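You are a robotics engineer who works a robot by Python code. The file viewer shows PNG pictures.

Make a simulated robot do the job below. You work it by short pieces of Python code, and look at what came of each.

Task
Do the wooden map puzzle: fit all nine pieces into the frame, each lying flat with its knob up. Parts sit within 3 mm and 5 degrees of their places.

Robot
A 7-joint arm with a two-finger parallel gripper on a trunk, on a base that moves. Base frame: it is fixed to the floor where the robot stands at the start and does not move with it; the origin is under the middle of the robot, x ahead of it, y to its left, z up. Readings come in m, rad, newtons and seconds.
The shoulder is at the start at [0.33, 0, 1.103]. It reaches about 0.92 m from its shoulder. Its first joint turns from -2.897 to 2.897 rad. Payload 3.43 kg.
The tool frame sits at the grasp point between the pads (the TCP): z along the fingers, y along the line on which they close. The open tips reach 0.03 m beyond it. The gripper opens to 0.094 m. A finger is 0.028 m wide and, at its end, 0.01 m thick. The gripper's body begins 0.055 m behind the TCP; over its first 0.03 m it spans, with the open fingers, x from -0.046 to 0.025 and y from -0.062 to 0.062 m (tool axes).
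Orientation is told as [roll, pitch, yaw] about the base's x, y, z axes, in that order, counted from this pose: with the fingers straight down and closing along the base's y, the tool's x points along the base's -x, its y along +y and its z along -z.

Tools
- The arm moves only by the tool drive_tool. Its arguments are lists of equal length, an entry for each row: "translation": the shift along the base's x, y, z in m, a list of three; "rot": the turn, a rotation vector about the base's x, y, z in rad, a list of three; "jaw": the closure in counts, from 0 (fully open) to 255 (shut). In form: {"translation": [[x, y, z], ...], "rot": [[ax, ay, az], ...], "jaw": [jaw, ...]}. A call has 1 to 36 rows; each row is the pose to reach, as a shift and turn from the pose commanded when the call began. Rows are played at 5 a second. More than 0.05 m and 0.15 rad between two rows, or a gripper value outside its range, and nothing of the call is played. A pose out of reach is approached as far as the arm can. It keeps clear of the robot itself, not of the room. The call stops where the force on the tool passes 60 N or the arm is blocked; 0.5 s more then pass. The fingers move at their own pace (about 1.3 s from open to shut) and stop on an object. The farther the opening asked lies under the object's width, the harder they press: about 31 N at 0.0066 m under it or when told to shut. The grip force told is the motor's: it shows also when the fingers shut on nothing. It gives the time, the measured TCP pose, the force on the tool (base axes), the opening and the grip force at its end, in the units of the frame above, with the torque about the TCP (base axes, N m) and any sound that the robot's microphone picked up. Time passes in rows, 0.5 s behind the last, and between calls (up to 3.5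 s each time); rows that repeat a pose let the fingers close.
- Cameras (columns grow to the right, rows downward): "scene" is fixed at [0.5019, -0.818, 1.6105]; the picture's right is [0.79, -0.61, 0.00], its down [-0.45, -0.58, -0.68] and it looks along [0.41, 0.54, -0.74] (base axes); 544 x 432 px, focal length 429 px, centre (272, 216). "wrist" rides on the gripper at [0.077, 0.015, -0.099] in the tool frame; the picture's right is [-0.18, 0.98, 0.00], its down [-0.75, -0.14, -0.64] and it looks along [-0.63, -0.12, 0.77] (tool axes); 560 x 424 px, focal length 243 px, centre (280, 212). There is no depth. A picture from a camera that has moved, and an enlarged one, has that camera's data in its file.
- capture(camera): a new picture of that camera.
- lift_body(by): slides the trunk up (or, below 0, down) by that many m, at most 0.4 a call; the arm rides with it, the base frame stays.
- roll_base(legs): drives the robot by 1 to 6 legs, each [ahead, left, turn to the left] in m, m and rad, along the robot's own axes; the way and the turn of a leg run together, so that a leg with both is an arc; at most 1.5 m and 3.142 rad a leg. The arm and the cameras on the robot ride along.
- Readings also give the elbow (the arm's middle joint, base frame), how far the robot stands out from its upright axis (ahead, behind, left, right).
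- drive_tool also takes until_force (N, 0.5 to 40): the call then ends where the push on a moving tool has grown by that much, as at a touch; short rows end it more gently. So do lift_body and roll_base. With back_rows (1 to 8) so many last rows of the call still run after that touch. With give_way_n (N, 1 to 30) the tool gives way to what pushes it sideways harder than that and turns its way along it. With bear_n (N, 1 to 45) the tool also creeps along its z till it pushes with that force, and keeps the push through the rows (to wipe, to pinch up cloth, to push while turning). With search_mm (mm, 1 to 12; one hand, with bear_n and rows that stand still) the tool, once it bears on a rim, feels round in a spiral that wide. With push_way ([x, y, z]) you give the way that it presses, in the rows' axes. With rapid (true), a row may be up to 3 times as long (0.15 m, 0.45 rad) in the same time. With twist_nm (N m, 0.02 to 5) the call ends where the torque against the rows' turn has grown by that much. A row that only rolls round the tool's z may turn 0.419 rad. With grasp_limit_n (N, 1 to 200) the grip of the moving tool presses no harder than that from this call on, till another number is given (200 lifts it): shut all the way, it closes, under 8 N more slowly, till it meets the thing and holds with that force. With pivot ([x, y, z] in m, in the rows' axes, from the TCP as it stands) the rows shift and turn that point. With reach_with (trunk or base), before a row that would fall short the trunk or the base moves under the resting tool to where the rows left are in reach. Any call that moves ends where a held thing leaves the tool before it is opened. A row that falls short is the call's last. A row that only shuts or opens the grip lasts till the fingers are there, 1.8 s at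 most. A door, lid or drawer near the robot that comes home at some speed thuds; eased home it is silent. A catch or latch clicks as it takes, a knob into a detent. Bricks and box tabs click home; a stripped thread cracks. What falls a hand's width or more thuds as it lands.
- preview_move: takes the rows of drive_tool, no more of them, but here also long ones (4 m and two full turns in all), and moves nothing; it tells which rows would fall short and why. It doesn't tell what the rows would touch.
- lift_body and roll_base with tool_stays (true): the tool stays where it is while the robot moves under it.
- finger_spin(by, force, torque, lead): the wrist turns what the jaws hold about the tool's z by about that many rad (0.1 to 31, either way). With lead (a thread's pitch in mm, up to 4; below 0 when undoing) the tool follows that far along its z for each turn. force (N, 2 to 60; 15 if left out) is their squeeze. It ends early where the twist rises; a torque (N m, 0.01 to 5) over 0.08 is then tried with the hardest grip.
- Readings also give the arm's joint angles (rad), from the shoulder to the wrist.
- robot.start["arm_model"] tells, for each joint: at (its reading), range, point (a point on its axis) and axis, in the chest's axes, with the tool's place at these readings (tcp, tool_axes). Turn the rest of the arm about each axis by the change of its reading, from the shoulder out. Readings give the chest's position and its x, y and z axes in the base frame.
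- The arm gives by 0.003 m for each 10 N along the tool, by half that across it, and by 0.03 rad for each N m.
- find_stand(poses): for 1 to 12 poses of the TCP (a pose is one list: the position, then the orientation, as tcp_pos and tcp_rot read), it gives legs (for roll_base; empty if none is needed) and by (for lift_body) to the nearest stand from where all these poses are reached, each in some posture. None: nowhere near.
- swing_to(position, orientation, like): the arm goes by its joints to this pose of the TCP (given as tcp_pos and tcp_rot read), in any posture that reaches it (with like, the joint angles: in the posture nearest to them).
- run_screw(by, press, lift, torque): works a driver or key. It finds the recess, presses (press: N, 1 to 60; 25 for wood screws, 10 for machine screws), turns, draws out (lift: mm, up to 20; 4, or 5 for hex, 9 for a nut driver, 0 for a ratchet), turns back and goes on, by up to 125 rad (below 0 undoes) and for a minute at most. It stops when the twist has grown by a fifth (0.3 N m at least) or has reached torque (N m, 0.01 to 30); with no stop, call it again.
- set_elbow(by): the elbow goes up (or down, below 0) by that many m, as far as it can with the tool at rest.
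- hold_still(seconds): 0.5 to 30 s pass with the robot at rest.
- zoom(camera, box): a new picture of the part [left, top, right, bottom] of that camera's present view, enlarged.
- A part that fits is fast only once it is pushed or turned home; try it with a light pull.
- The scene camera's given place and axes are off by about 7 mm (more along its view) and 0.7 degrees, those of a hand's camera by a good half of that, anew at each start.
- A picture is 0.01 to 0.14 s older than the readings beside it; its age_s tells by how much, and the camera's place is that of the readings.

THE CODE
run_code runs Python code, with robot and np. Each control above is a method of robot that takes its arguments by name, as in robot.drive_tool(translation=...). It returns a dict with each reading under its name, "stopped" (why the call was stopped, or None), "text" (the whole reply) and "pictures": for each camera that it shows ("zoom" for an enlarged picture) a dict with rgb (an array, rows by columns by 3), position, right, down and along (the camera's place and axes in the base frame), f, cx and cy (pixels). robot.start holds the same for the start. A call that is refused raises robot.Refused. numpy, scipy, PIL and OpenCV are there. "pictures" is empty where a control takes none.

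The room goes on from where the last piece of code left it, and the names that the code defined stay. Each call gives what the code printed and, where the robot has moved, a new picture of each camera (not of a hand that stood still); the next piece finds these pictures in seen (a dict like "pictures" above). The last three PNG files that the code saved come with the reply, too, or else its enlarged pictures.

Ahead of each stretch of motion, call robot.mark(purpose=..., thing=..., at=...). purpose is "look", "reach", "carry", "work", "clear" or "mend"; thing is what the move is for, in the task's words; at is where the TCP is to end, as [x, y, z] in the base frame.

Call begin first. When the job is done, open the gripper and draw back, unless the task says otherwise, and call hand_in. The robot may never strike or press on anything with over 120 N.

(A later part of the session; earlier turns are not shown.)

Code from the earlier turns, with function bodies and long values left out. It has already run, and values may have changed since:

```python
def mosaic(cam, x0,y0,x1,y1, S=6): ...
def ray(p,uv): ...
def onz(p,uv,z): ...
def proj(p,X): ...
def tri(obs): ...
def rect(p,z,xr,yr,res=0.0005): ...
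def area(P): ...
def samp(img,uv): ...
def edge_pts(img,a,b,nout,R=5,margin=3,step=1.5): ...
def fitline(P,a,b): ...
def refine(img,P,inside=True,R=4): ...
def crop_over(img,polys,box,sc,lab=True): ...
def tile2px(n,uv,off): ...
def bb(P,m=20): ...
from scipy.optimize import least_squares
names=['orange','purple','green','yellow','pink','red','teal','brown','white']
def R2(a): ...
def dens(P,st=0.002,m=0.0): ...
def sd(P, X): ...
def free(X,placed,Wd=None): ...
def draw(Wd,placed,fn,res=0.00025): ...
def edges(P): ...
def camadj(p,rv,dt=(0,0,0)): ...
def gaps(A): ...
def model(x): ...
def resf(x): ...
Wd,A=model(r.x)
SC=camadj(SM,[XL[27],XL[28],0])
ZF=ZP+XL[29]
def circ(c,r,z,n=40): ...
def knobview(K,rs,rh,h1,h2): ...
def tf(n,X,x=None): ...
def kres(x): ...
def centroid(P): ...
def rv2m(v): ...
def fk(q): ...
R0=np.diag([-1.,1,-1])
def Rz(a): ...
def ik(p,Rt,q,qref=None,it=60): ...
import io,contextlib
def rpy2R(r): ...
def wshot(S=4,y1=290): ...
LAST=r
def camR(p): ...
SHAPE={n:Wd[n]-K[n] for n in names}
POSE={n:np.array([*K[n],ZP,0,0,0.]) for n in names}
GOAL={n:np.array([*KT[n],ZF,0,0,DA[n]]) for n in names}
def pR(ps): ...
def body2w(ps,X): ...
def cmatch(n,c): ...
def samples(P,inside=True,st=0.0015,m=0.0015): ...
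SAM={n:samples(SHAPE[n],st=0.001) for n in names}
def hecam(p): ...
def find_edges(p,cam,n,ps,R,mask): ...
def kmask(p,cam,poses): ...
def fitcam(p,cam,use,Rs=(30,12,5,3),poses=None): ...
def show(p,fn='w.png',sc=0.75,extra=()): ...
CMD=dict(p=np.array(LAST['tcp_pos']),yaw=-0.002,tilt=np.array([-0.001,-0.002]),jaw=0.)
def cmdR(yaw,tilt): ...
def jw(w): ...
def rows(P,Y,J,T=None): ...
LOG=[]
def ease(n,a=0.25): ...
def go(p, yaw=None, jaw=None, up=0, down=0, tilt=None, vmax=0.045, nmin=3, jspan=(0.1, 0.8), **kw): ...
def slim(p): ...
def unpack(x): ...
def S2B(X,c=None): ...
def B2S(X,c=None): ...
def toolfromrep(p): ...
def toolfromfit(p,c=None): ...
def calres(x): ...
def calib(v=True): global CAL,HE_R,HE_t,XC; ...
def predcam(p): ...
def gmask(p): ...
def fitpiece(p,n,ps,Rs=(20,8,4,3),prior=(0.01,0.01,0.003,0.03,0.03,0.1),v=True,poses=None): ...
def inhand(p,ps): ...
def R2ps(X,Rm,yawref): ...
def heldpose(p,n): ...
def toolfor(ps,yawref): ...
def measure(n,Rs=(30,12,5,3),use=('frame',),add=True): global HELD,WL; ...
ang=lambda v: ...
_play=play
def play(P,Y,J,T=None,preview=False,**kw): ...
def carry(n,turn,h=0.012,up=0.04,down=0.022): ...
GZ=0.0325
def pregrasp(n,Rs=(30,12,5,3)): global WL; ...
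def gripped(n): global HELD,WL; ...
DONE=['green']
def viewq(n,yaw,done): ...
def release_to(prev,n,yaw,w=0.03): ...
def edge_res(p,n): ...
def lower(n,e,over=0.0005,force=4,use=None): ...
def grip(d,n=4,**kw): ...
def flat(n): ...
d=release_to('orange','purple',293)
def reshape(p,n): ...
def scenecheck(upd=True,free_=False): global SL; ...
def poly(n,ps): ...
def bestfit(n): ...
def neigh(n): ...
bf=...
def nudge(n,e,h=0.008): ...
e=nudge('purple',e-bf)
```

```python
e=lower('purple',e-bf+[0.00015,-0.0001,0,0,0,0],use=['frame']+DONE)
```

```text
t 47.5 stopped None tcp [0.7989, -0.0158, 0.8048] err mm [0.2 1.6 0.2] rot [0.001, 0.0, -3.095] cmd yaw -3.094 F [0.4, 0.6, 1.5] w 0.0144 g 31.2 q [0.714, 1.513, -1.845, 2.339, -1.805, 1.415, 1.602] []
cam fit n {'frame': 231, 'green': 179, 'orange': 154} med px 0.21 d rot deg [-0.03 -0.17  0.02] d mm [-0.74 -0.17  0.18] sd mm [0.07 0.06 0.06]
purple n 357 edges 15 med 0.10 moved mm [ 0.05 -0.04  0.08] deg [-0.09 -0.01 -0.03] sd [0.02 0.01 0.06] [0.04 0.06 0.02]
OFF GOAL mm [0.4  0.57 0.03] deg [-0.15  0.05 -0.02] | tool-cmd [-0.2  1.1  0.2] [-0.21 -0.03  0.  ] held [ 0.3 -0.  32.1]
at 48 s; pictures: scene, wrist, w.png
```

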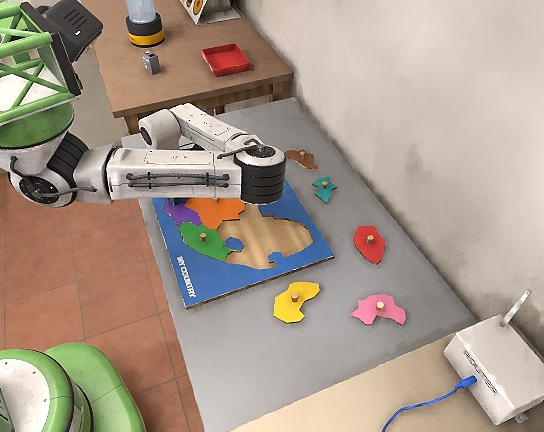

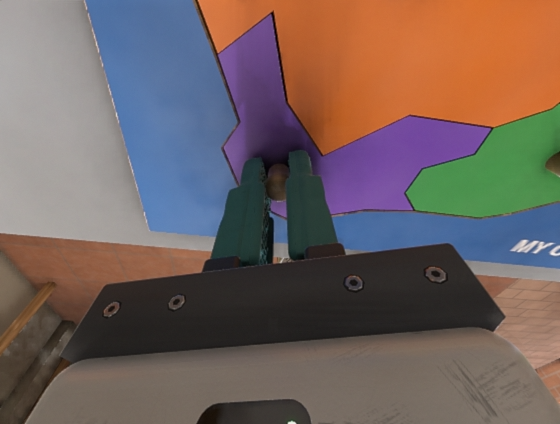

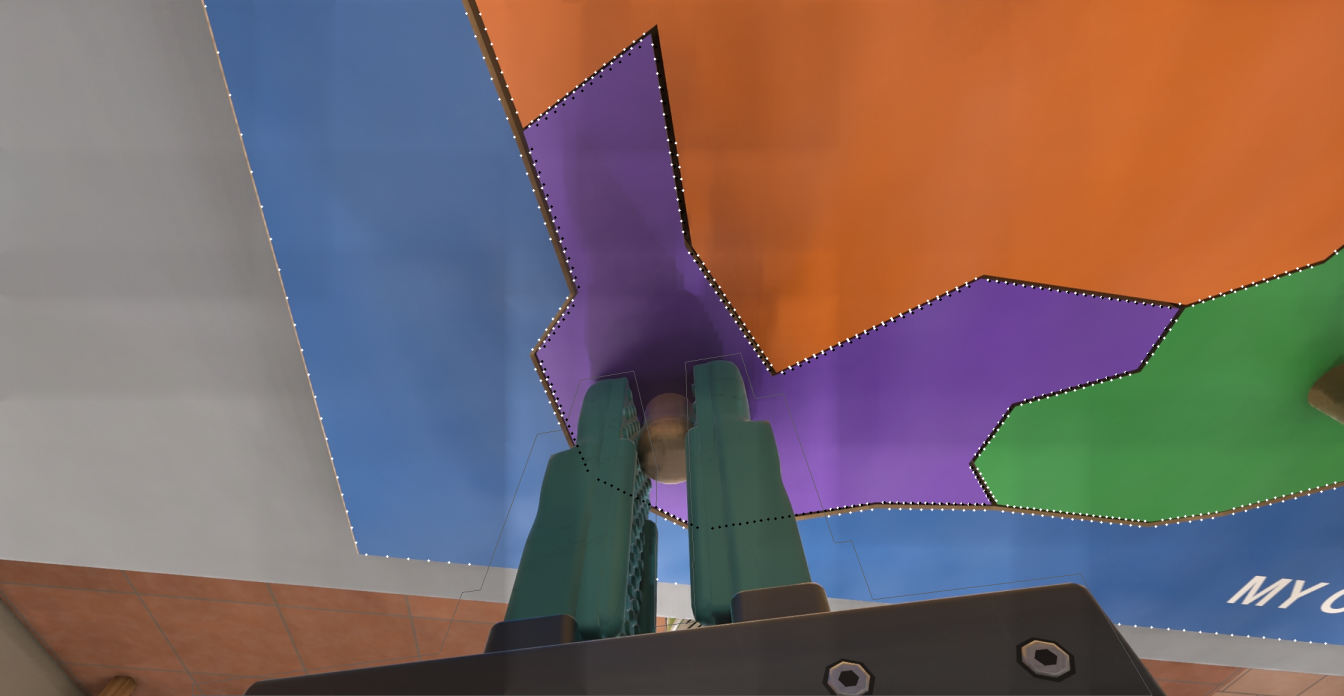

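```python
flat('purple')
print([(y,viewq('yellow',y,DONE)) for y in(100,120,150)])
d=release_to('purple','yellow',183)
assert np.abs(d[:2]).max()<0.004 and abs(d[2]+0.032)<0.003
scenecheck();reshape(WL,'yellow')
grip(d);gripped('yellow')
```

```text
[(100, [(187, 0.027, 0.028), (678, 0.019, 0.007)]), (120, [(165, 0.03, 0.037), (803, 0.021, 0.008)]), (150, [(185, 0.028, 0.041), (964, 0.019, 0.005)])]
t 48.5 stopped None tcp [0.799, -0.016, 0.8044] err mm [ 0.3  1.4 -0.2] rot [0.0, 0.0, -3.093] cmd yaw -3.094 F [-0.3, -0.1, -0.9] w 0.0292 g 0.1 q [0.714, 1.513, -1.847, 2.337, -1.805, 1.415, 1.6] ['mean force: [-0.2, 0.14, 0.63]']
17 rows every row is in reach
t 52.1 stopped None tcp [0.8568, -0.4522, 0.831] err mm [-0.4  0.1 -0.1] rot [0.0, 0.0, -3.093] cmd yaw -3.089 F [-1.0, -0.4, -0.6] w 0.0292 g 0.2 q [1.686, 1.651, -1.827, 1.751, -1.534, 1.304, -0.003] []
cam fit n {'green': 213, 'yellow': 190, 'frame': 376} med px 0.37 d rot deg [ 0.04 -0.08 -0.1 ] d mm [-0.86 -0.13  2.11] sd mm [0.09 0.06 0.06]
to go mm [ -1.    0.2 -31.5] tool tilt [0.07 0.03]
cam fit n {'frame': 912} med px 0.12 d rot deg [ 0.   -0.02 -0.01] d mm [-0.36 -0.03 -0.19] sd mm [0.45 0.37 0.46]
frame shift px 0.18
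green 380 was [-0.02  0.33] -0.18 scene [0.08 0.06 0.  ] [ 0.   -0.   -0.16]
orange 608 was [-0.24  0.14] 0.06 scene [ 0.04 -0.29  0.  ] [ 0.   -0.   -0.03]
purple 411 was [0.4  0.57] -0.02 scene [ 0.3  -0.04  0.  ] [ 0.   -0.    0.06]
yellow vertex shifts mm [0.02 0.11 0.06 0.08 0.06 0.1  0.04 0.04 0.03 0.07 0.05 0.1  0.13 0.15]
t 54.0 stopped None tcp [0.8571, -0.452, 0.7995] err mm [ 0.9  0.1 -0.2] rot [0.0, 0.0, -3.093] cmd yaw -3.089 F [-0.4, 0.2, 0.7] w 0.0145 g 30.8 q [1.676, 1.607, -1.873, 1.731, -1.583, 1.267, 0.0] []
cam fit n {'yellow': 172} med px 0.07 d rot deg [ 0.01 -0.05  0.08] d mm [-0.38 -0.83 -0.34] sd mm [0.21 0.25 0.16]
held mm [-0.2 -0.1 32.6] tilt [-0.09 -0.06]
at 54 s; pictures: scene, wrist, w.png
```

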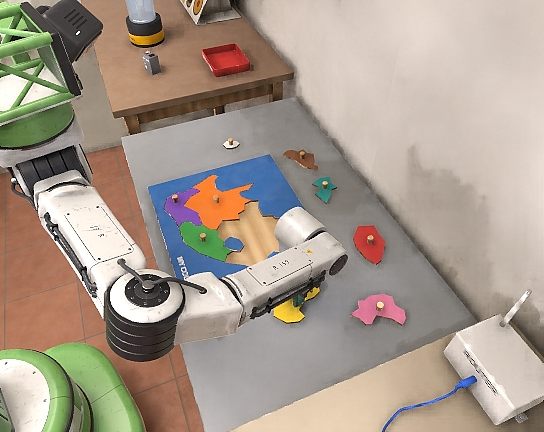

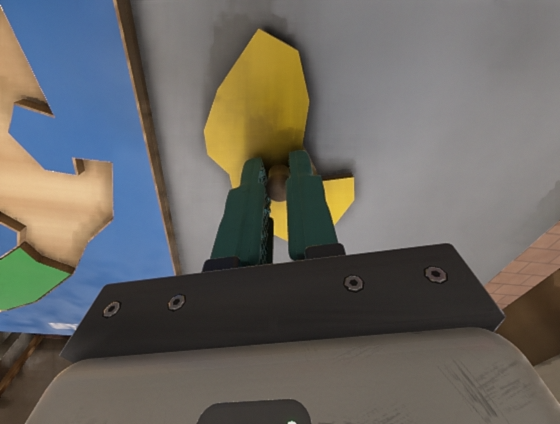

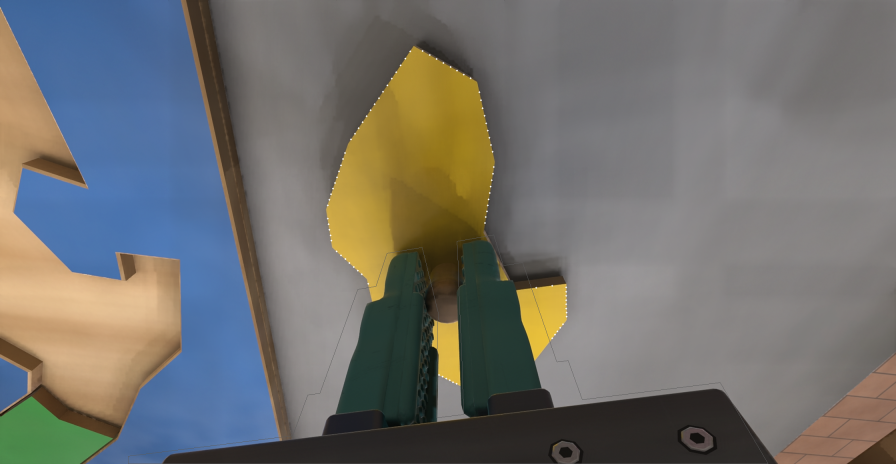

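```python
if carry('yellow',-80,h=0.011,up=0.048,down=0.03):
    e=measure('yellow',use=['frame']+DONE);bf=bestfit('yellow')
```

```text
to [ 0.8718 -0.2141  0.8164] 102.98513138112736 [ 0.0013 -0.001 ]
17 rows every row is in reach
t 57.7 stopped None tcp [0.8726, -0.2123, 0.8161] err mm [ 0.8  1.8 -0.3] rot [0.002, -0.002, 1.8] cmd yaw 1.797 F [-1.3, -0.5, 0.2] w 0.0144 g 31.5 q [1.299, 1.602, -1.847, 2.138, -1.693, 1.321, 2.192] []
cam fit n {'frame': 381, 'green': 203, 'orange': 97} med px 0.35 d rot deg [-0.21  0.04  0.04] d mm [-1.08  0.3   1.2 ] sd mm [0.05 0.04 0.04]
yellow n 155 edges 12 med 0.09 moved mm [-0.01 -0.03  0.13] deg [0.15 0.   0.03] sd [0.03 0.02 0.06] [0.12 0.12 0.04]
OFF GOAL mm [ 0.26  1.15 10.72] deg [0.1  0.14 0.09] | tool-cmd [ 0.5  1.2 -0.5] [-0.02  0.14  0.06] held [-0.1 -0.1 32.4]
best fit [-0.01 -0.16] 0.09 min gap 1.05
at 58 s; pictures: scene, wrist, w.png
```

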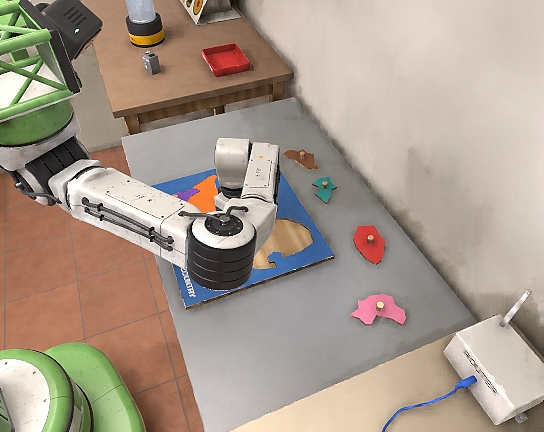

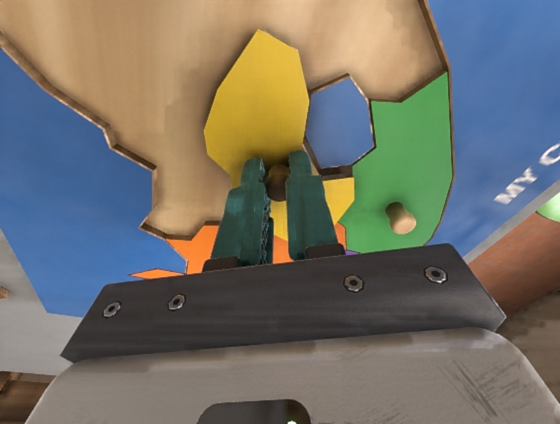

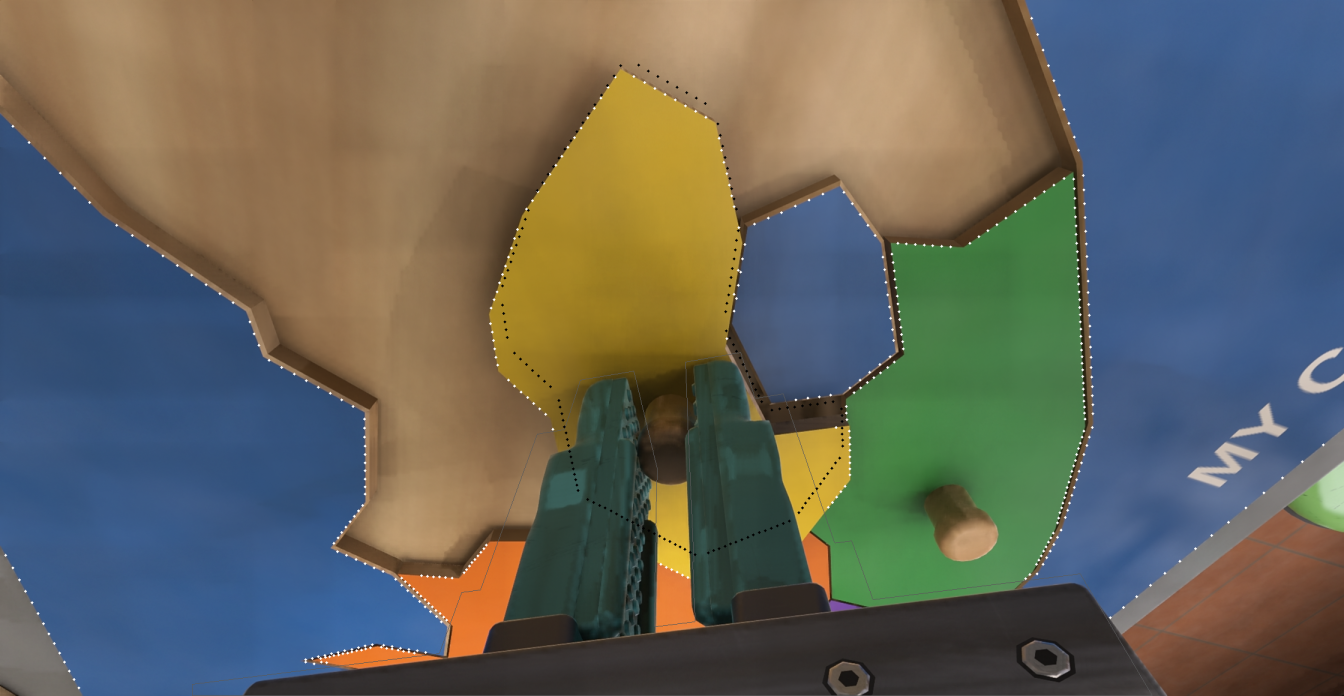

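```python
TYP=np.array([-0.0001,0.0007])
def lower(n,e,over=0.0007,force=4,use=None,kd=0.5):
    e=e.copy();e[:2]-=kd*((toolfromfit(WL)[0]-CMD['p'])[:2]-TYP)
    ps=POSE[n];g=ps-e
    a0,y0,t0=toolfor(ps,CMD['yaw']);a1,y1,t1=toolfor(g,CMD['yaw'])
    d=a1-a0;d[2]=a1[2]-over-CMD['p'][2]
    zs=np.array([0.1,0.22,0.38,0.58,0.78,0.92,1]);us=np.array([0.8,1,1,1,1,1,1])
    P=[CMD['p']+d*[u,u,z] for u,z in zip(us,zs)]
    r=_play(P,CMD['yaw']+us*(y1-y0),[255]*len(P),CMD['tilt']+np.outer(us,t1-t0),until_force=force)
    e=measure(n,(20,8,4,3),use=['frame']+DONE,add=False)
    if r['stopped']: CMD['p'][2]=toolfromfit(WL)[0][2]-0.0003*max(r['contact_force'][2],0)
    return e
e=lower('yellow',e-bf)
```

```text
t 60.0 stopped stopped in row 7: the force on the tool changed by as much as was asked; the commanded pose now lies on the row's line, as far along as the tool got tcp [0.8721, -0.2134, 0.8046] err mm [0.4 1.7 0.4] rot [-0.003, 0.004, 1.799] cmd yaw 1.797 F [-0.4, -1.4, 1.2] w 0.0144 g 30.9 q [1.297, 1.588, -1.869, 2.133, -1.723, 1.311, 2.194] []
cam fit n {'frame': 317, 'green': 211, 'orange': 59} med px 0.44 d rot deg [-0.16 -0.05 -0.07] d mm [-0.84  0.32  0.77] sd mm [0.06 0.07 0.05]
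yellow n 161 edges 12 med 0.09 moved mm [-0.04  0.04  0.03] deg [0.26 0.1  0.04] sd [0.03 0.02 0.06] [0.11 0.1  0.04]
OFF GOAL mm [ 0.18 -0.62  0.32] deg [ 0.06 -0.06  0.12] | tool-cmd [0.3 0.6 1. ] [-0.23 -0.01  0.05] held [-0.2 -0.1 32.4]
at 60 s; pictures: scene, wrist, w.png
```

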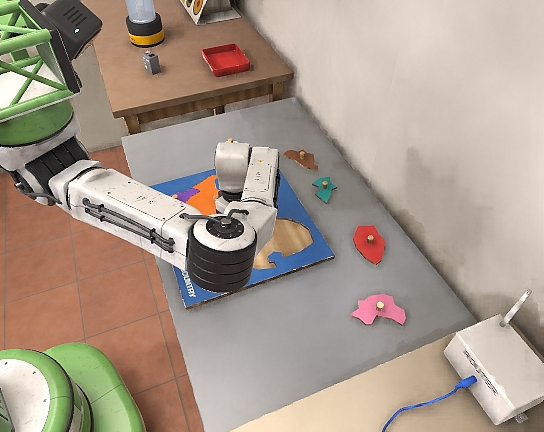

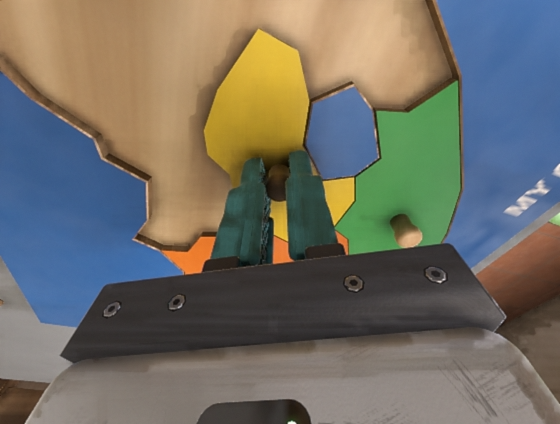

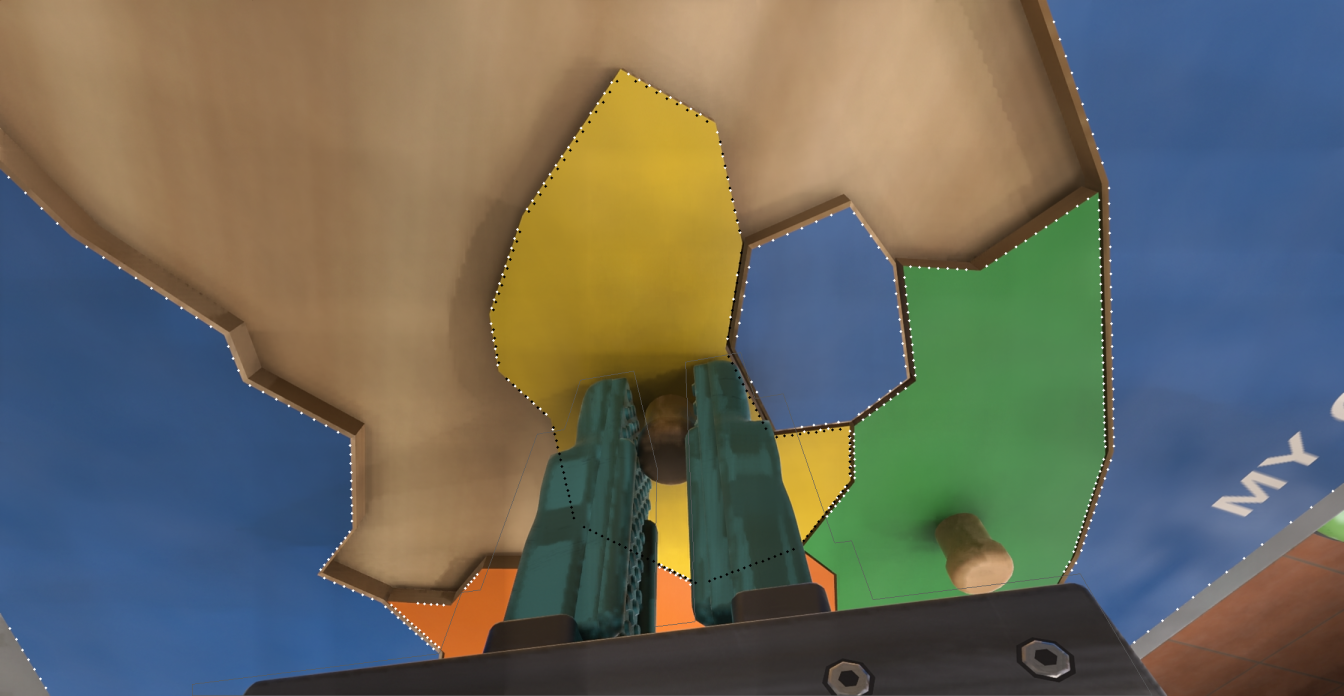

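```python
flat('yellow')
print([(y,viewq('pink',y,DONE)) for y in(200,229,250)])
def fetch(prev,n,yaw,w=0.03):
    d=release_to(prev,n,yaw,w)
    assert np.abs(d[:2]).max()<0.004 and abs(d[2]+0.032)<0.003
    scenecheck();reshape(WL,n)
    grip(d);gripped(n)
fetch('yellow','pink',103)
```

```text
[(200, [(226, 0.028, 0.03), (1176, 0.017, 0.004)]), (229, [(220, 0.025, 0.024), (1124, 0.015, 0.005)]), (250, [(184, 0.027, 0.026), (1064, 0.016, 0.006)])]
t 60.5 stopped None tcp [0.8723, -0.2134, 0.8042] err mm [ 0.6  1.7 -0.7] rot [-0.003, 0.004, 1.799] cmd yaw 1.797 F [0.5, 0.5, 0.3] w 0.0296 g 0.0 q [1.297, 1.588, -1.869, 2.133, -1.723, 1.311, 2.194] ['mean force: [-0.49, -0.13, 0.55]']
16 rows every row is in reach
t 64.0 stopped None tcp [0.9889, -0.5844, 0.8313] err mm [-1.6  1.3  0.5] rot [-0.003, 0.004, 1.799] cmd yaw 1.798 F [-0.6, 0.9, 0.5] w 0.0296 g 0.1 q [1.295, 1.552, -1.791, 0.86, -1.442, 1.389, 0.895] []
cam fit n {'pink': 221, 'red': 109} med px 0.08 d rot deg [0.03 0.02 0.  ] d mm [-0.64 -0.55  0.26] sd mm [0.22 0.26 0.18]
to go mm [ -0.   -0.3 -32.5] tool tilt [-0.09 -0.07]
cam fit n {'frame': 749} med px 0.11 d rot deg [-0.    0.01  0.  ] d mm [0.16 0.07 0.03] sd mm [0.47 0.3  0.43]
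frame shift px 0.12
orange 448 was [ 0.04 -0.29] -0.03 scene [ 0.19 -0.23  0.  ] [ 0.   -0.   -0.02]
purple 137 was [ 0.3  -0.04] 0.06 scene [ 0.37 -0.11  0.  ] [ 0.  -0.   0.2]
yellow 30 was [ 0.18 -0.62] 0.12 scene [ 0.31 -0.5   0.  ] [0.   0.   0.12]
pink vertex shifts mm [0.18 0.05 0.03 0.01 0.05 0.04 0.02 0.   0.07 0.04 0.02 0.   0.13 0.05 0.   0.04]
t 66.0 stopped None tcp [0.9913, -0.5853, 0.7971] err mm [ 0.8  0.7 -1.3] rot [-0.003, 0.002, 1.799] cmd yaw 1.798 F [0.7, -0.7, 0.7] w 0.0144 g 30.4 q [1.279, 1.501, -1.808, 0.82, -1.459, 1.346, 0.878] []
cam fit n {'pink': 213} med px 0.08 d rot deg [ 0.   -0.09  0.09] d mm [-1.03 -0.3  -0.51] sd mm [0.16 0.2  0.15]
held mm [-0.1  0.1 30.6] tilt [ 0.07 -0.17]
at 66 s; pictures: scene, wrist, w.png
```

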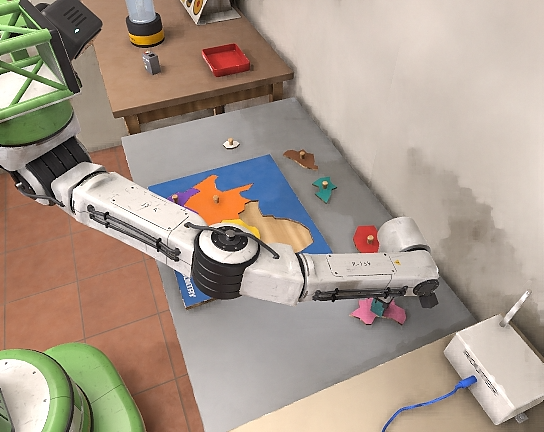

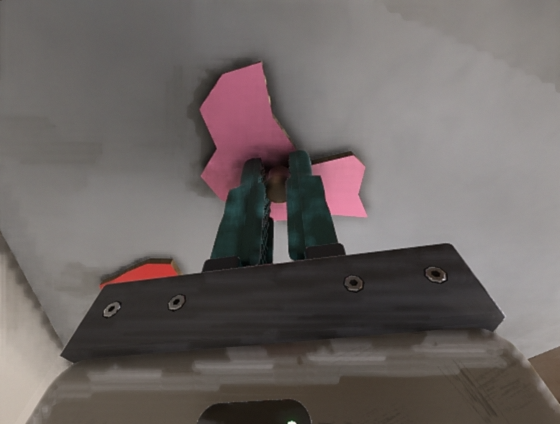

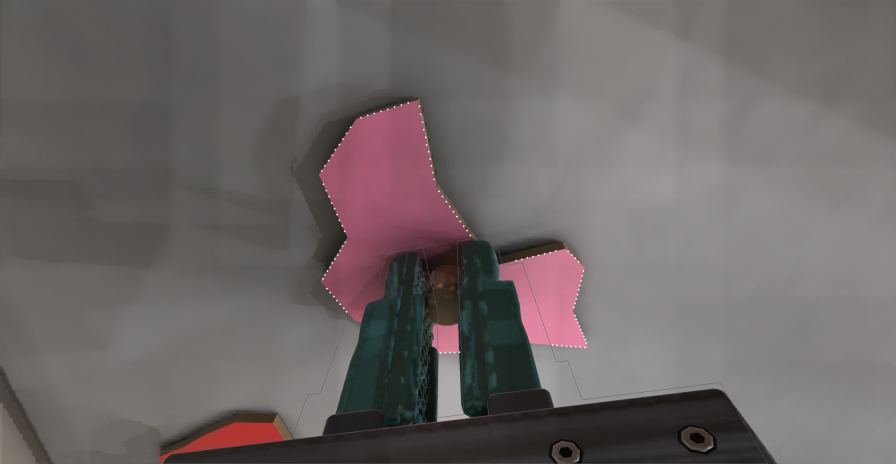

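```python
def fetch(prev,n,yaw,w=0.03):
    d=release_to(prev,n,yaw,w)
    assert np.abs(d[:2]).max()<0.004 and abs(d[2]+0.032)<0.003
    scenecheck();reshape(WL,n);d[2]=S2B(POSE[n][:3])[2]+GZ+0.0008-CMD['p'][2]
    grip(d);gripped(n)
if carry('pink',126,h=0.011,up=0.048,down=0.03):
    e=measure('pink',use=['frame']+DONE);bf=neigh('pink')
```

```text
to [ 0.9379 -0.1954  0.8143] 229.37685350147535 [0.0027 0.0011]
23 rows every row is in reach
t 71.0 stopped None tcp [0.9375, -0.1947, 0.8146] err mm [-0.4  0.7  0.3] rot [-0.001, 0.001, -2.279] cmd yaw -2.280 F [0.0, -0.3, -0.3] w 0.0144 g 31.5 q [1.141, 1.581, -1.822, 1.943, -1.651, 1.33, -0.054] []
cam fit n {'frame': 368, 'green': 164, 'orange': 269, 'purple': 178, 'yellow': 47} med px 0.57 d rot deg [-0.08  0.08 -0.05] d mm [ 0.07 -0.84 -0.29] sd mm [0.05 0.06 0.04]
pink n 210 edges 13 med 0.10 moved mm [-0.   -0.01 -0.02] deg [ 0.07 -0.06 -0.02] sd [0.02 0.02 0.05] [0.08 0.09 0.03]
OFF GOAL mm [-0.    0.91 10.92] deg [-0.02 -0.09 -0.04] | tool-cmd [ 0.   1.1 -0. ] [-0.08 -0.04 -0.01] held [-0.2  0.1 30.7]
green 164 was [0.08 0.06] -0.16 wrist [0.3  0.06] -0.13 [0.06 0.04]
orange 253 was [ 0.19 -0.23] -0.02 wrist [ 0.48 -0.52] -0.01 [0.04 0.03]
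purple 178 was [ 0.37 -0.11] 0.2 wrist [ 0.85 -0.16] -0.19 [0.14 0.04]
yellow 52 was [ 0.18 -0.62] 0.12 wrist [ 0.33 -0.35] -0.03 [0.14 0.06]
best fit [ 0.2  -0.23] 0.06 min gap 0.79
at 71 s; pictures: scene, wrist, w.png
```

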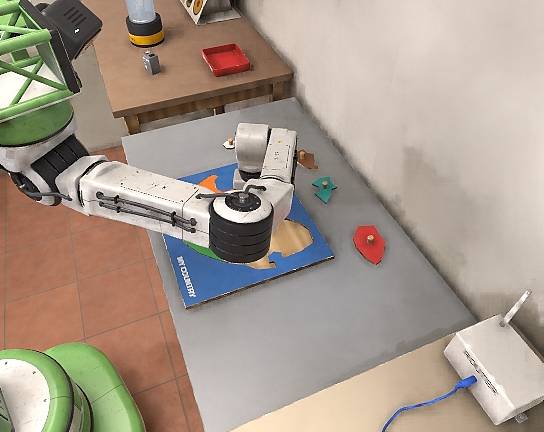

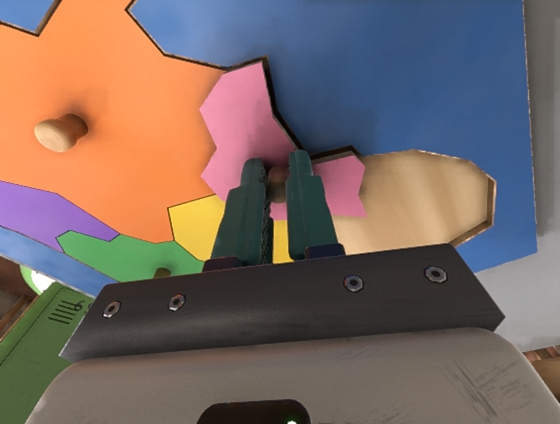

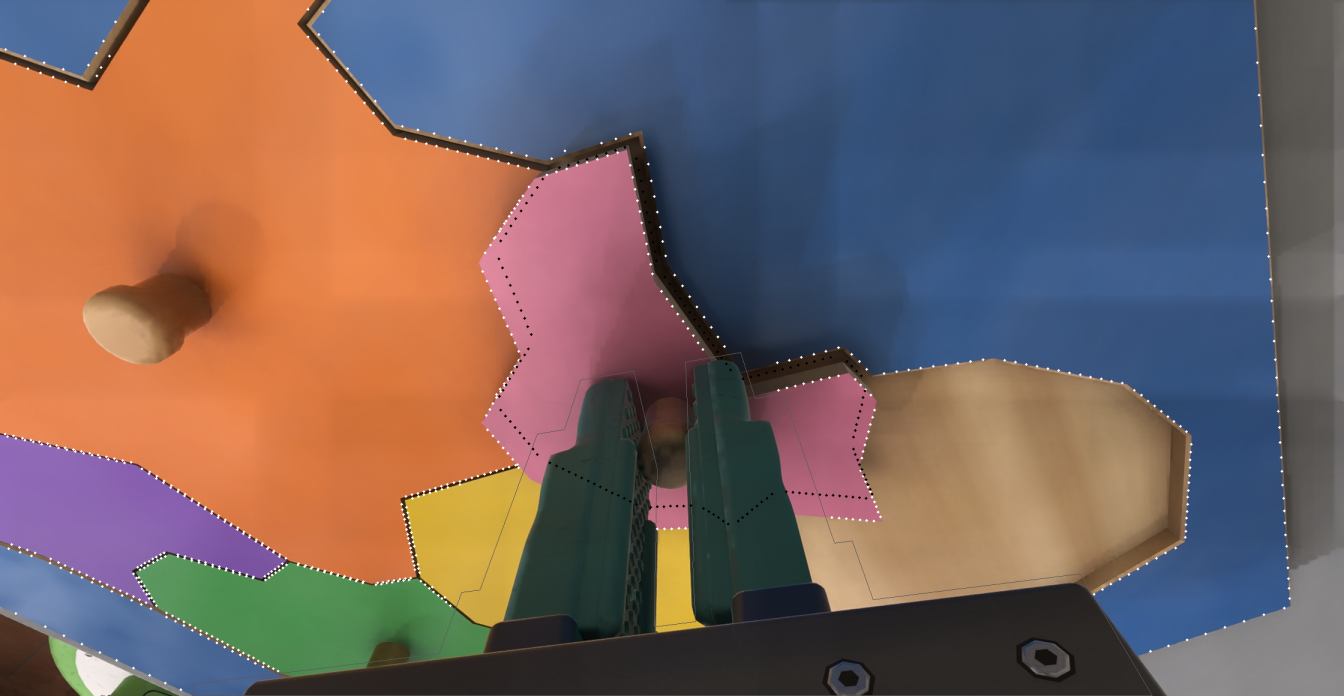

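```python
e=lower('pink',e-bf,kd=0.8)
```

```text
t 72.8 stopped None tcp [0.9367, -0.1954, 0.8029] err mm [-1.5  0.9  0.5] rot [-0.001, 0.001, -2.279] cmd yaw -2.278 F [0.0, -0.5, 1.1] w 0.0144 g 31.4 q [1.145, 1.567, -1.827, 1.936, -1.667, 1.33, -0.061] []
cam fit n {'frame': 330, 'green': 153, 'orange': 281, 'purple': 159, 'yellow': 48} med px 0.34 d rot deg [ 0.01  0.1  -0.02] d mm [-0.91 -0.34  0.41] sd mm [0.03 0.05 0.03]
pink n 210 edges 13 med 0.08 moved mm [0.02 0.01 0.07] deg [0.04 0.05 0.01] sd [0.02 0.02 0.05] [0.08 0.1  0.03]
OFF GOAL mm [-0.22 -1.1  -0.12] deg [ 0.03 -0.06 -0.02] | tool-cmd [-0.6 -0.1  0.5] [-0.09 -0.15 -0.11] held [-0.2  0.1 30.6]
at 73 s; pictures: scene, wrist, w.png
```

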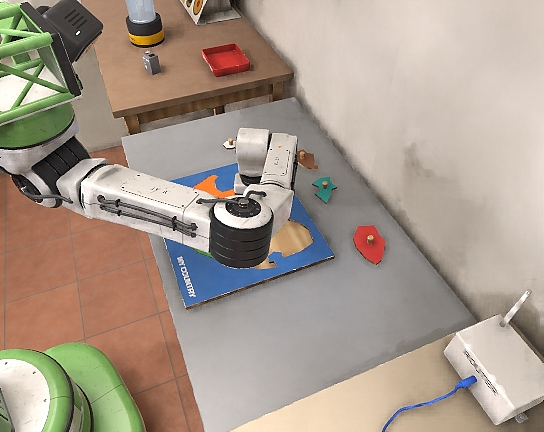

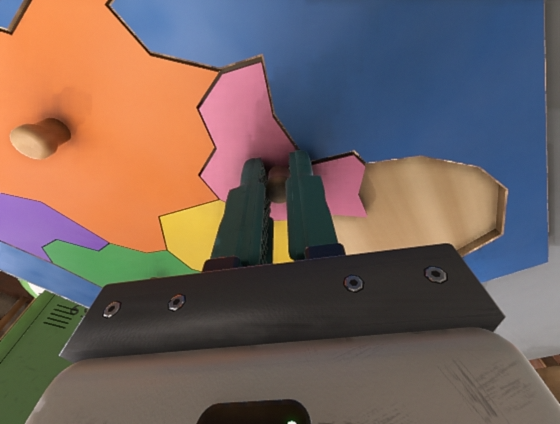

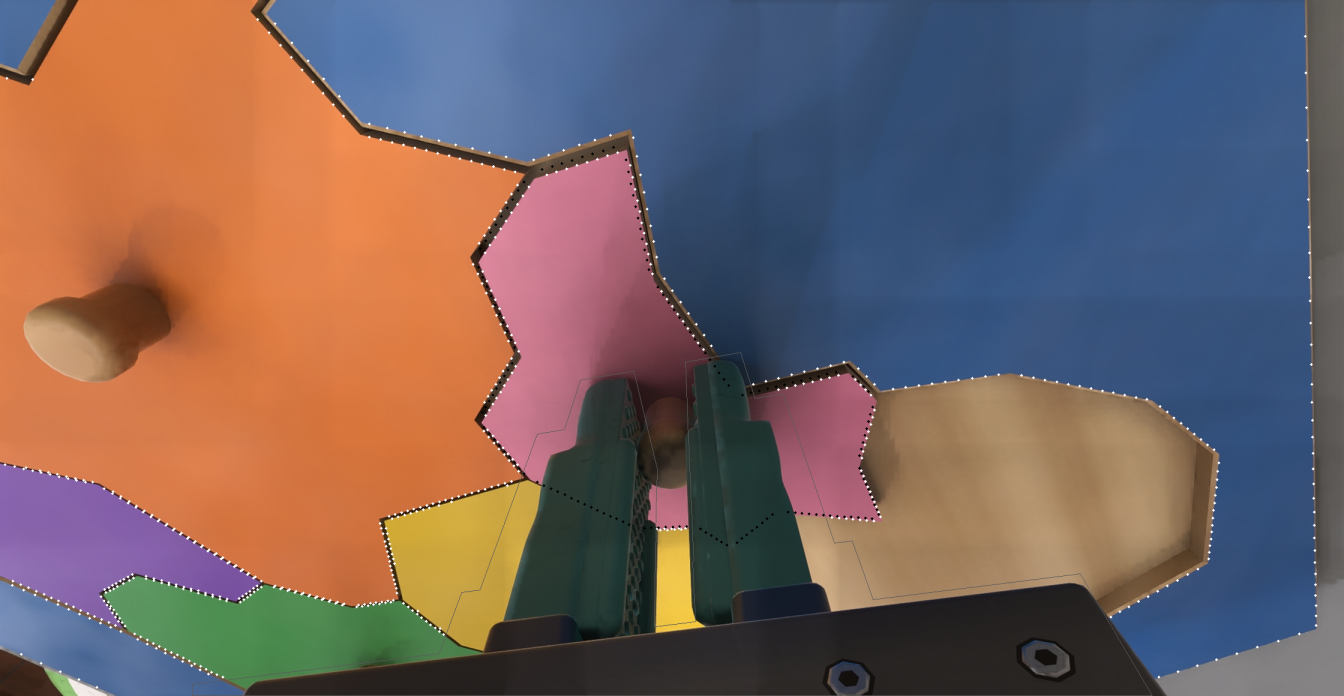

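```python
def slide(n,dxy,dz=0.0003,dyaw=0):
    us=np.array([0.6,1]);play(CMD['p']+np.outer(us,[*dxy,dz]),CMD['yaw']+us*dyaw,[255]*2)
    return measure(n,(8,4,3),use=['frame']+DONE,add=False)
e=slide('pink',[0.0003,0.001])
```

```text
t 73.7 stopped None tcp [0.938, -0.195, 0.8028] err mm [-0.5  0.3  0.1] rot [-0.001, 0.001, -2.279] cmd yaw -2.278 F [0.5, -0.8, 1.5] w 0.0144 g 30.8 q [1.138, 1.566, -1.827, 1.934, -1.667, 1.332, -0.056] []
cam fit n {'frame': 330, 'green': 148, 'orange': 278, 'purple': 162, 'yellow': 38} med px 0.33 d rot deg [0.02 0.02 0.01] d mm [ 0.   -0.73  0.32] sd mm [0.03 0.04 0.03]
pink n 210 edges 13 med 0.07 moved mm [-0.01 -0.02 -0.01] deg [-0.04  0.1   0.02] sd [0.02 0.02 0.05] [0.07 0.09 0.03]
OFF GOAL mm [ 0.73  0.72 -0.18] deg [-0.    0.07 -0.07] | tool-cmd [0.1 0.8 0.2] [-0.09 -0.12 -0.17] held [-0.2  0.1 30.6]
at 74 s; pictures: scene, wrist, w.png
```

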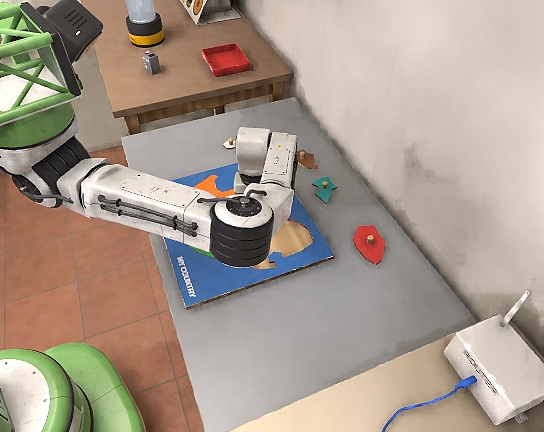

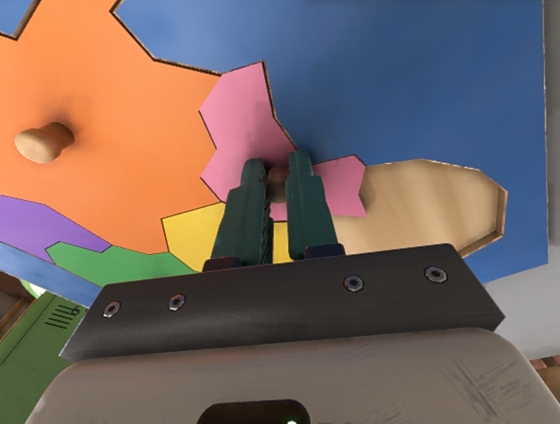

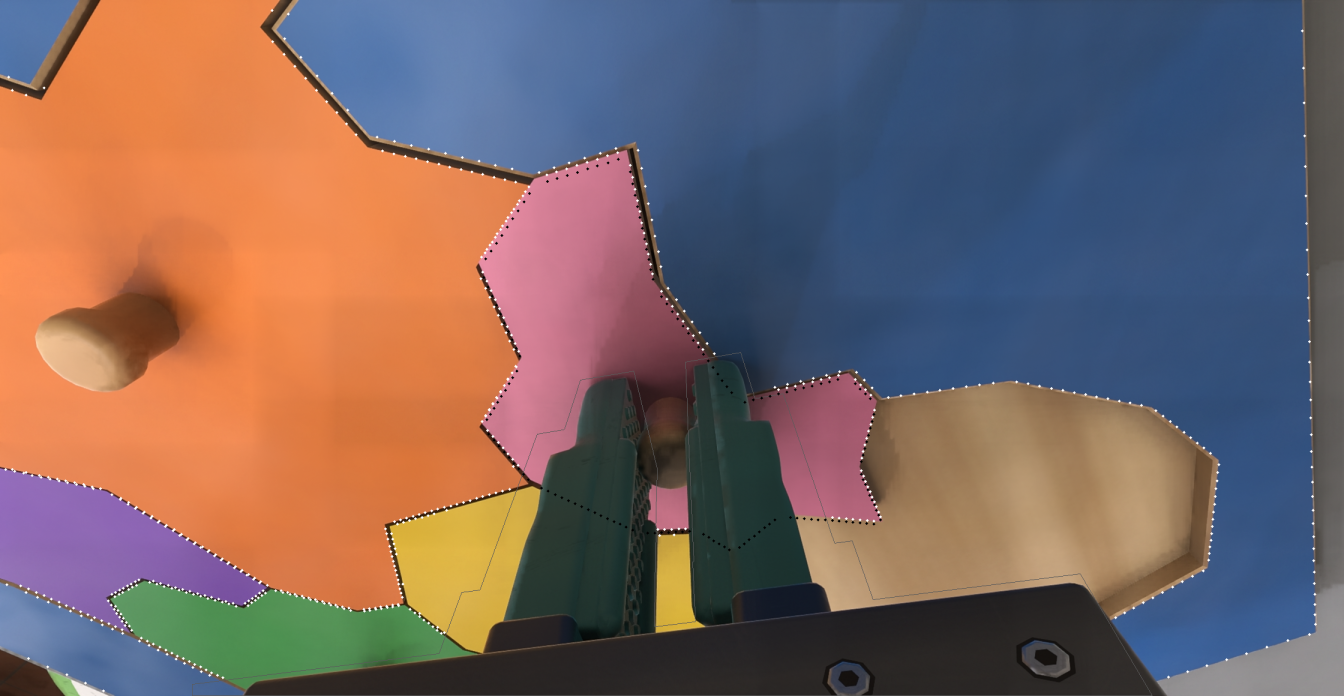

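```python
flat('pink')
for c,r in LOG:
    q=np.array(r['joint angles']);ax=fk(q)[3]
    print(r['time_s'],'forearm hdg',np.degrees(np.arctan2(ax[4][1],ax[4][0])).round(),'yaw',np.degrees(c['yaw']).round(),'ahead of tcp',round(r['stands out'][0]+0.2185-r['tcp_pos'][0],3),'right',round(r['stands out'][3]+0.122+r['tcp_pos'][1],3),'left',round(r['stands out'][2]-0.122-r['tcp_pos'][1],3))
wl=S2B(np.array([[1.3705,0.1858,0.778],[1.1499,-0.6095,0.778]]));t=wl[0]-wl[1];t/=np.linalg.norm(t);wn=np.array([t[1],-t[0],0])
sh=np.array(LAST['chest position']);qq=np.array(LAST['joint angles'])
for n,y in(('red',255),('teal',75),('brown',75)):
    P=S2B(POSE[n][:3]);q,_=ik(P+[0,0,0.06]-sh,Rz(np.radians(y))@R0,qq,qq);ax=fk(q)[3]
    print(n,'to table back edge',((wl[0]-P)@wn).round(3),'hdg rel wall normal',np.degrees(np.arctan2(ax[4][1],ax[4][0])-np.arctan2(wn[1],wn[0])).round(),q.round(2))
```

```text
4.4 forearm hdg -14.0 yaw 20.0 ahead of tcp 0.089 right 0.104 left 0.705
5.6 forearm hdg -15.0 yaw 20.0 ahead of tcp 0.085 right 0.107 left 0.706
7.0 forearm hdg -15.0 yaw 20.0 ahead of tcp 0.085 right 0.108 left 0.706
8.9 forearm hdg -5.0 yaw 230.0 ahead of tcp 0.07 right 0.104 left 0.657
10.1 forearm hdg -8.0 yaw 52.0 ahead of tcp 0.074 right 0.105 left 0.677
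12.2 forearm hdg -9.0 yaw 52.0 ahead of tcp 0.075 right 0.105 left 0.678
13.4 forearm hdg -9.0 yaw 52.0 ahead of tcp 0.075 right 0.105 left 0.677
19.3 forearm hdg 63.0 yaw 241.0 ahead of tcp 0.105 right 0.369 left 0.388
21.4 forearm hdg 63.0 yaw 241.0 ahead of tcp 0.107 right 0.37 left 0.387
22.2 forearm hdg 63.0 yaw 241.0 ahead of tcp 0.109 right 0.369 left 0.387
25.9 forearm hdg 83.0 yaw 305.0 ahead of tcp 0.104 right 0.657 left 0.099
28.0 forearm hdg 82.0 yaw 305.0 ahead of tcp 0.106 right 0.657 left 0.096
32.3 forearm hdg 70.0 yaw 209.0 ahead of tcp 0.106 right 0.383 left 0.296
34.1 forearm hdg 70.0 yaw 209.0 ahead of tcp 0.107 right 0.384 left 0.294
35.1 forearm hdg 70.0 yaw 209.0 ahead of tcp 0.107 right 0.383 left 0.295
39.0 forearm hdg 36.0 yaw 293.0 ahead of tcp 0.085 right 0.505 left 0.159
40.9 forearm hdg 35.0 yaw 293.0 ahead of tcp 0.085 right 0.503 left 0.161
45.4 forearm hdg 95.0 yaw 183.0 ahead of tcp 0.141 right 0.442 left 0.222
46.1 forearm hdg 94.0 yaw 183.0 ahead of tcp 0.138 right 0.439 left 0.225
47.5 forearm hdg 95.0 yaw 183.0 ahead of tcp 0.141 right 0.44 left 0.224
48.5 forearm hdg 95.0 yaw 183.0 ahead of tcp 0.14 right 0.44 left 0.224
52.1 forearm hdg 3.0 yaw 183.0 ahead of tcp 0.106 right 0.129 left 0.66
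54.0 forearm hdg 3.0 yaw 183.0 ahead of tcp 0.104 right 0.127 left 0.66
57.7 forearm hdg 49.0 yaw 103.0 ahead of tcp 0.1 right 0.333 left 0.42
60.0 forearm hdg 49.0 yaw 103.0 ahead of tcp 0.099 right 0.332 left 0.421
60.5 forearm hdg 49.0 yaw 103.0 ahead of tcp 0.099 right 0.331 left 0.421
64.0 forearm hdg -25.0 yaw 103.0 ahead of tcp 0.054 right 0.107 left 0.792
66.0 forearm hdg -27.0 yaw 103.0 ahead of tcp 0.052 right 0.107 left 0.793
71.0 forearm hdg 46.0 yaw 229.0 ahead of tcp 0.098 right 0.325 left 0.403
72.8 forearm hdg 46.0 yaw 229.0 ahead of tcp 0.098 right 0.325 left 0.403
73.7 forearm hdg 46.0 yaw 229.0 ahead of tcp 0.099 right 0.324 left 0.403
red to table back edge 0.099 hdg rel wall normal 5.0 [ 0.96  1.56 -1.83  0.79 -1.39  1.38 -1.5 ]
teal to table back edge 0.114 hdg rel wall normal 31.0 [ 0.71  1.56 -1.79  0.98 -1.45  1.38  2.1 ]
brown to table back edge 0.118 hdg rel wall normal 38.0 [ 0.39  1.55 -1.81  0.79 -1.41  1.39  2.21]
at 74 s; pictures: none, as the robot has not moved
```

```python
fetch('pink','red',262)
```

```text
t 74.5 stopped None tcp [0.9381, -0.1948, 0.8025] err mm [-0.4  0.5 -0.2] rot [-0.001, 0.001, -2.279] cmd yaw -2.278 F [-0.1, -0.2, -0.2] w 0.0296 g 0.0 q [1.138, 1.566, -1.827, 1.934, -1.667, 1.332, -0.056] ['mean force: [-0.08, -0.07, 0.58]']
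14 rows every row is in reach
t 77.6 stopped None tcp [1.1142, -0.4387, 0.8296] err mm [-0.2  1.6 -1.2] rot [-0.006, 0.002, -1.704] cmd yaw -1.710 F [0.5, 0.4, -0.2] w 0.0296 g 0.1 q [0.967, 1.534, -1.742, 0.782, -1.473, 1.428, -1.625] []
cam fit n {'red': 201, 'frame': 109} med px 0.15 d rot deg [-0.03  0.27 -0.05] d mm [ 2.46  0.18 -0.39] sd mm [0.22 0.13 0.13]
to go mm [ -0.7  -0.5 -31.2] tool tilt [0.16 0.49]
cam fit n {'frame': 790} med px 0.11 d rot deg [-0.02 -0.03  0.  ] d mm [-0.41  0.27 -0.15] sd mm [0.47 0.32 0.35]
frame shift px 0.32
green 369 was [0.3  0.06] -0.13 scene [ 0.1  -0.02  0.  ] [ 0.    0.   -0.11]
orange 23 was [ 0.48 -0.52] -0.01 scene [ 0.09 -1.13  0.33] [ 0.  -0.  -0.2]
purple 44 was [ 0.37 -0.11] 0.2 scene [ 0.27 -0.22  0.  ] [ 0.   -0.    0.01]
yellow 100 was [ 0.18 -0.62] 0.12 scene [ 0.21 -0.49  0.  ] [ 0.   -0.    0.14]
red vertex shifts mm [0.06 0.03 0.02 0.08 0.1  0.06 0.1  0.01 0.03 0.14 0.  ]
t 79.4 stopped None tcp [1.1132, -0.4395, 0.7991] err mm [-0.2  1.2 -0.6] rot [0.01, -0.005, -1.707] cmd yaw -1.710 F [-0.3, -0.6, 0.6] w 0.0146 g 31.1 q [0.969, 1.492, -1.759, 0.785, -1.499, 1.37, -1.618] []
cam fit n {'red': 175} med px 0.06 d rot deg [0.02 0.13 0.04] d mm [ 0.4  -1.83  0.21] sd mm [0.3  0.27 0.18]
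held mm [ 0.1 -0.1 32.9] tilt [-0.37  0.51]
at 79 s; pictures: scene, wrist, w.png
```

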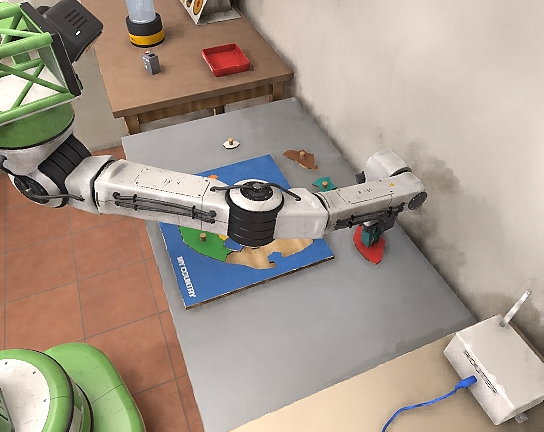

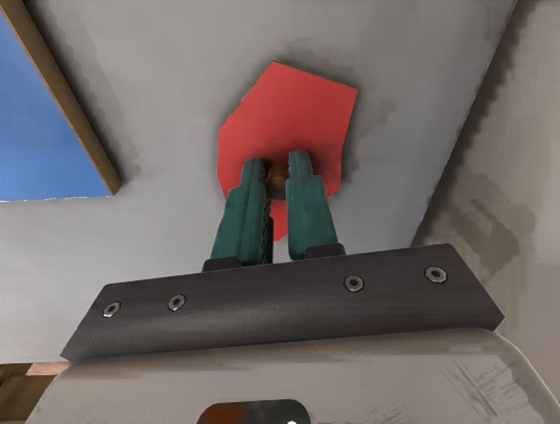

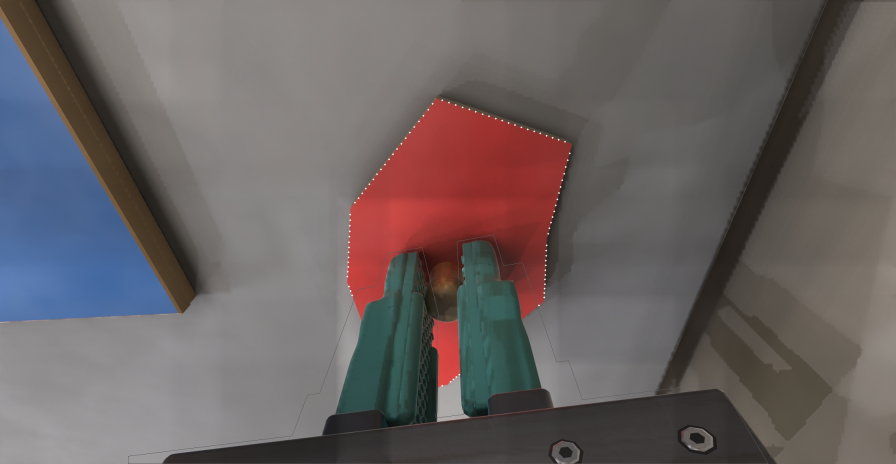

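```python
if carry('red',-143,h=0.011,up=0.045,down=0.028):
    e=measure('red',use=['frame']+DONE);bf=neigh('red')
```

```text
to [ 0.9791 -0.3     0.8167] 119.42862677684123 [0.0012 0.0103]
24 rows every row is in reach
t 84.5 stopped None tcp [0.979, -0.299, 0.8175] err mm [-0.1  1.   0.8] rot [0.007, -0.008, 2.09] cmd yaw 2.084 F [0.5, -0.4, -0.2] w 0.0145 g 30.7 q [1.234, 1.616, -1.834, 1.686, -1.548, 1.312, 1.492] []
cam fit n {'frame': 387, 'green': 8, 'yellow': 46} med px 0.25 d rot deg [-0.12  0.12 -0.07] d mm [ 0.01 -0.52 -0.55] sd mm [0.14 0.15 0.11]
red n 133 edges 9 med 0.10 moved mm [ 0.01 -0.04  0.02] deg [ 0.07 -0.12  0.02] sd [0.02 0.03 0.09] [0.11 0.18 0.06]
OFF GOAL mm [ 0.04  0.5  10.73] deg [0.12 0.03 0.18] | tool-cmd [ 0.1  0.6 -0.2] [0.06 0.13 0.17] held [ 0.1 -0.1 32.8]
yellow 47 was [ 0.21 -0.49] 0.14 wrist [ 0.18 -0.85] 0.29 [0.27 0.07]
best fit [ 0.02 -0.04] -0.09 min gap 1.02
at 85 s; pictures: scene, wrist, w.png
```

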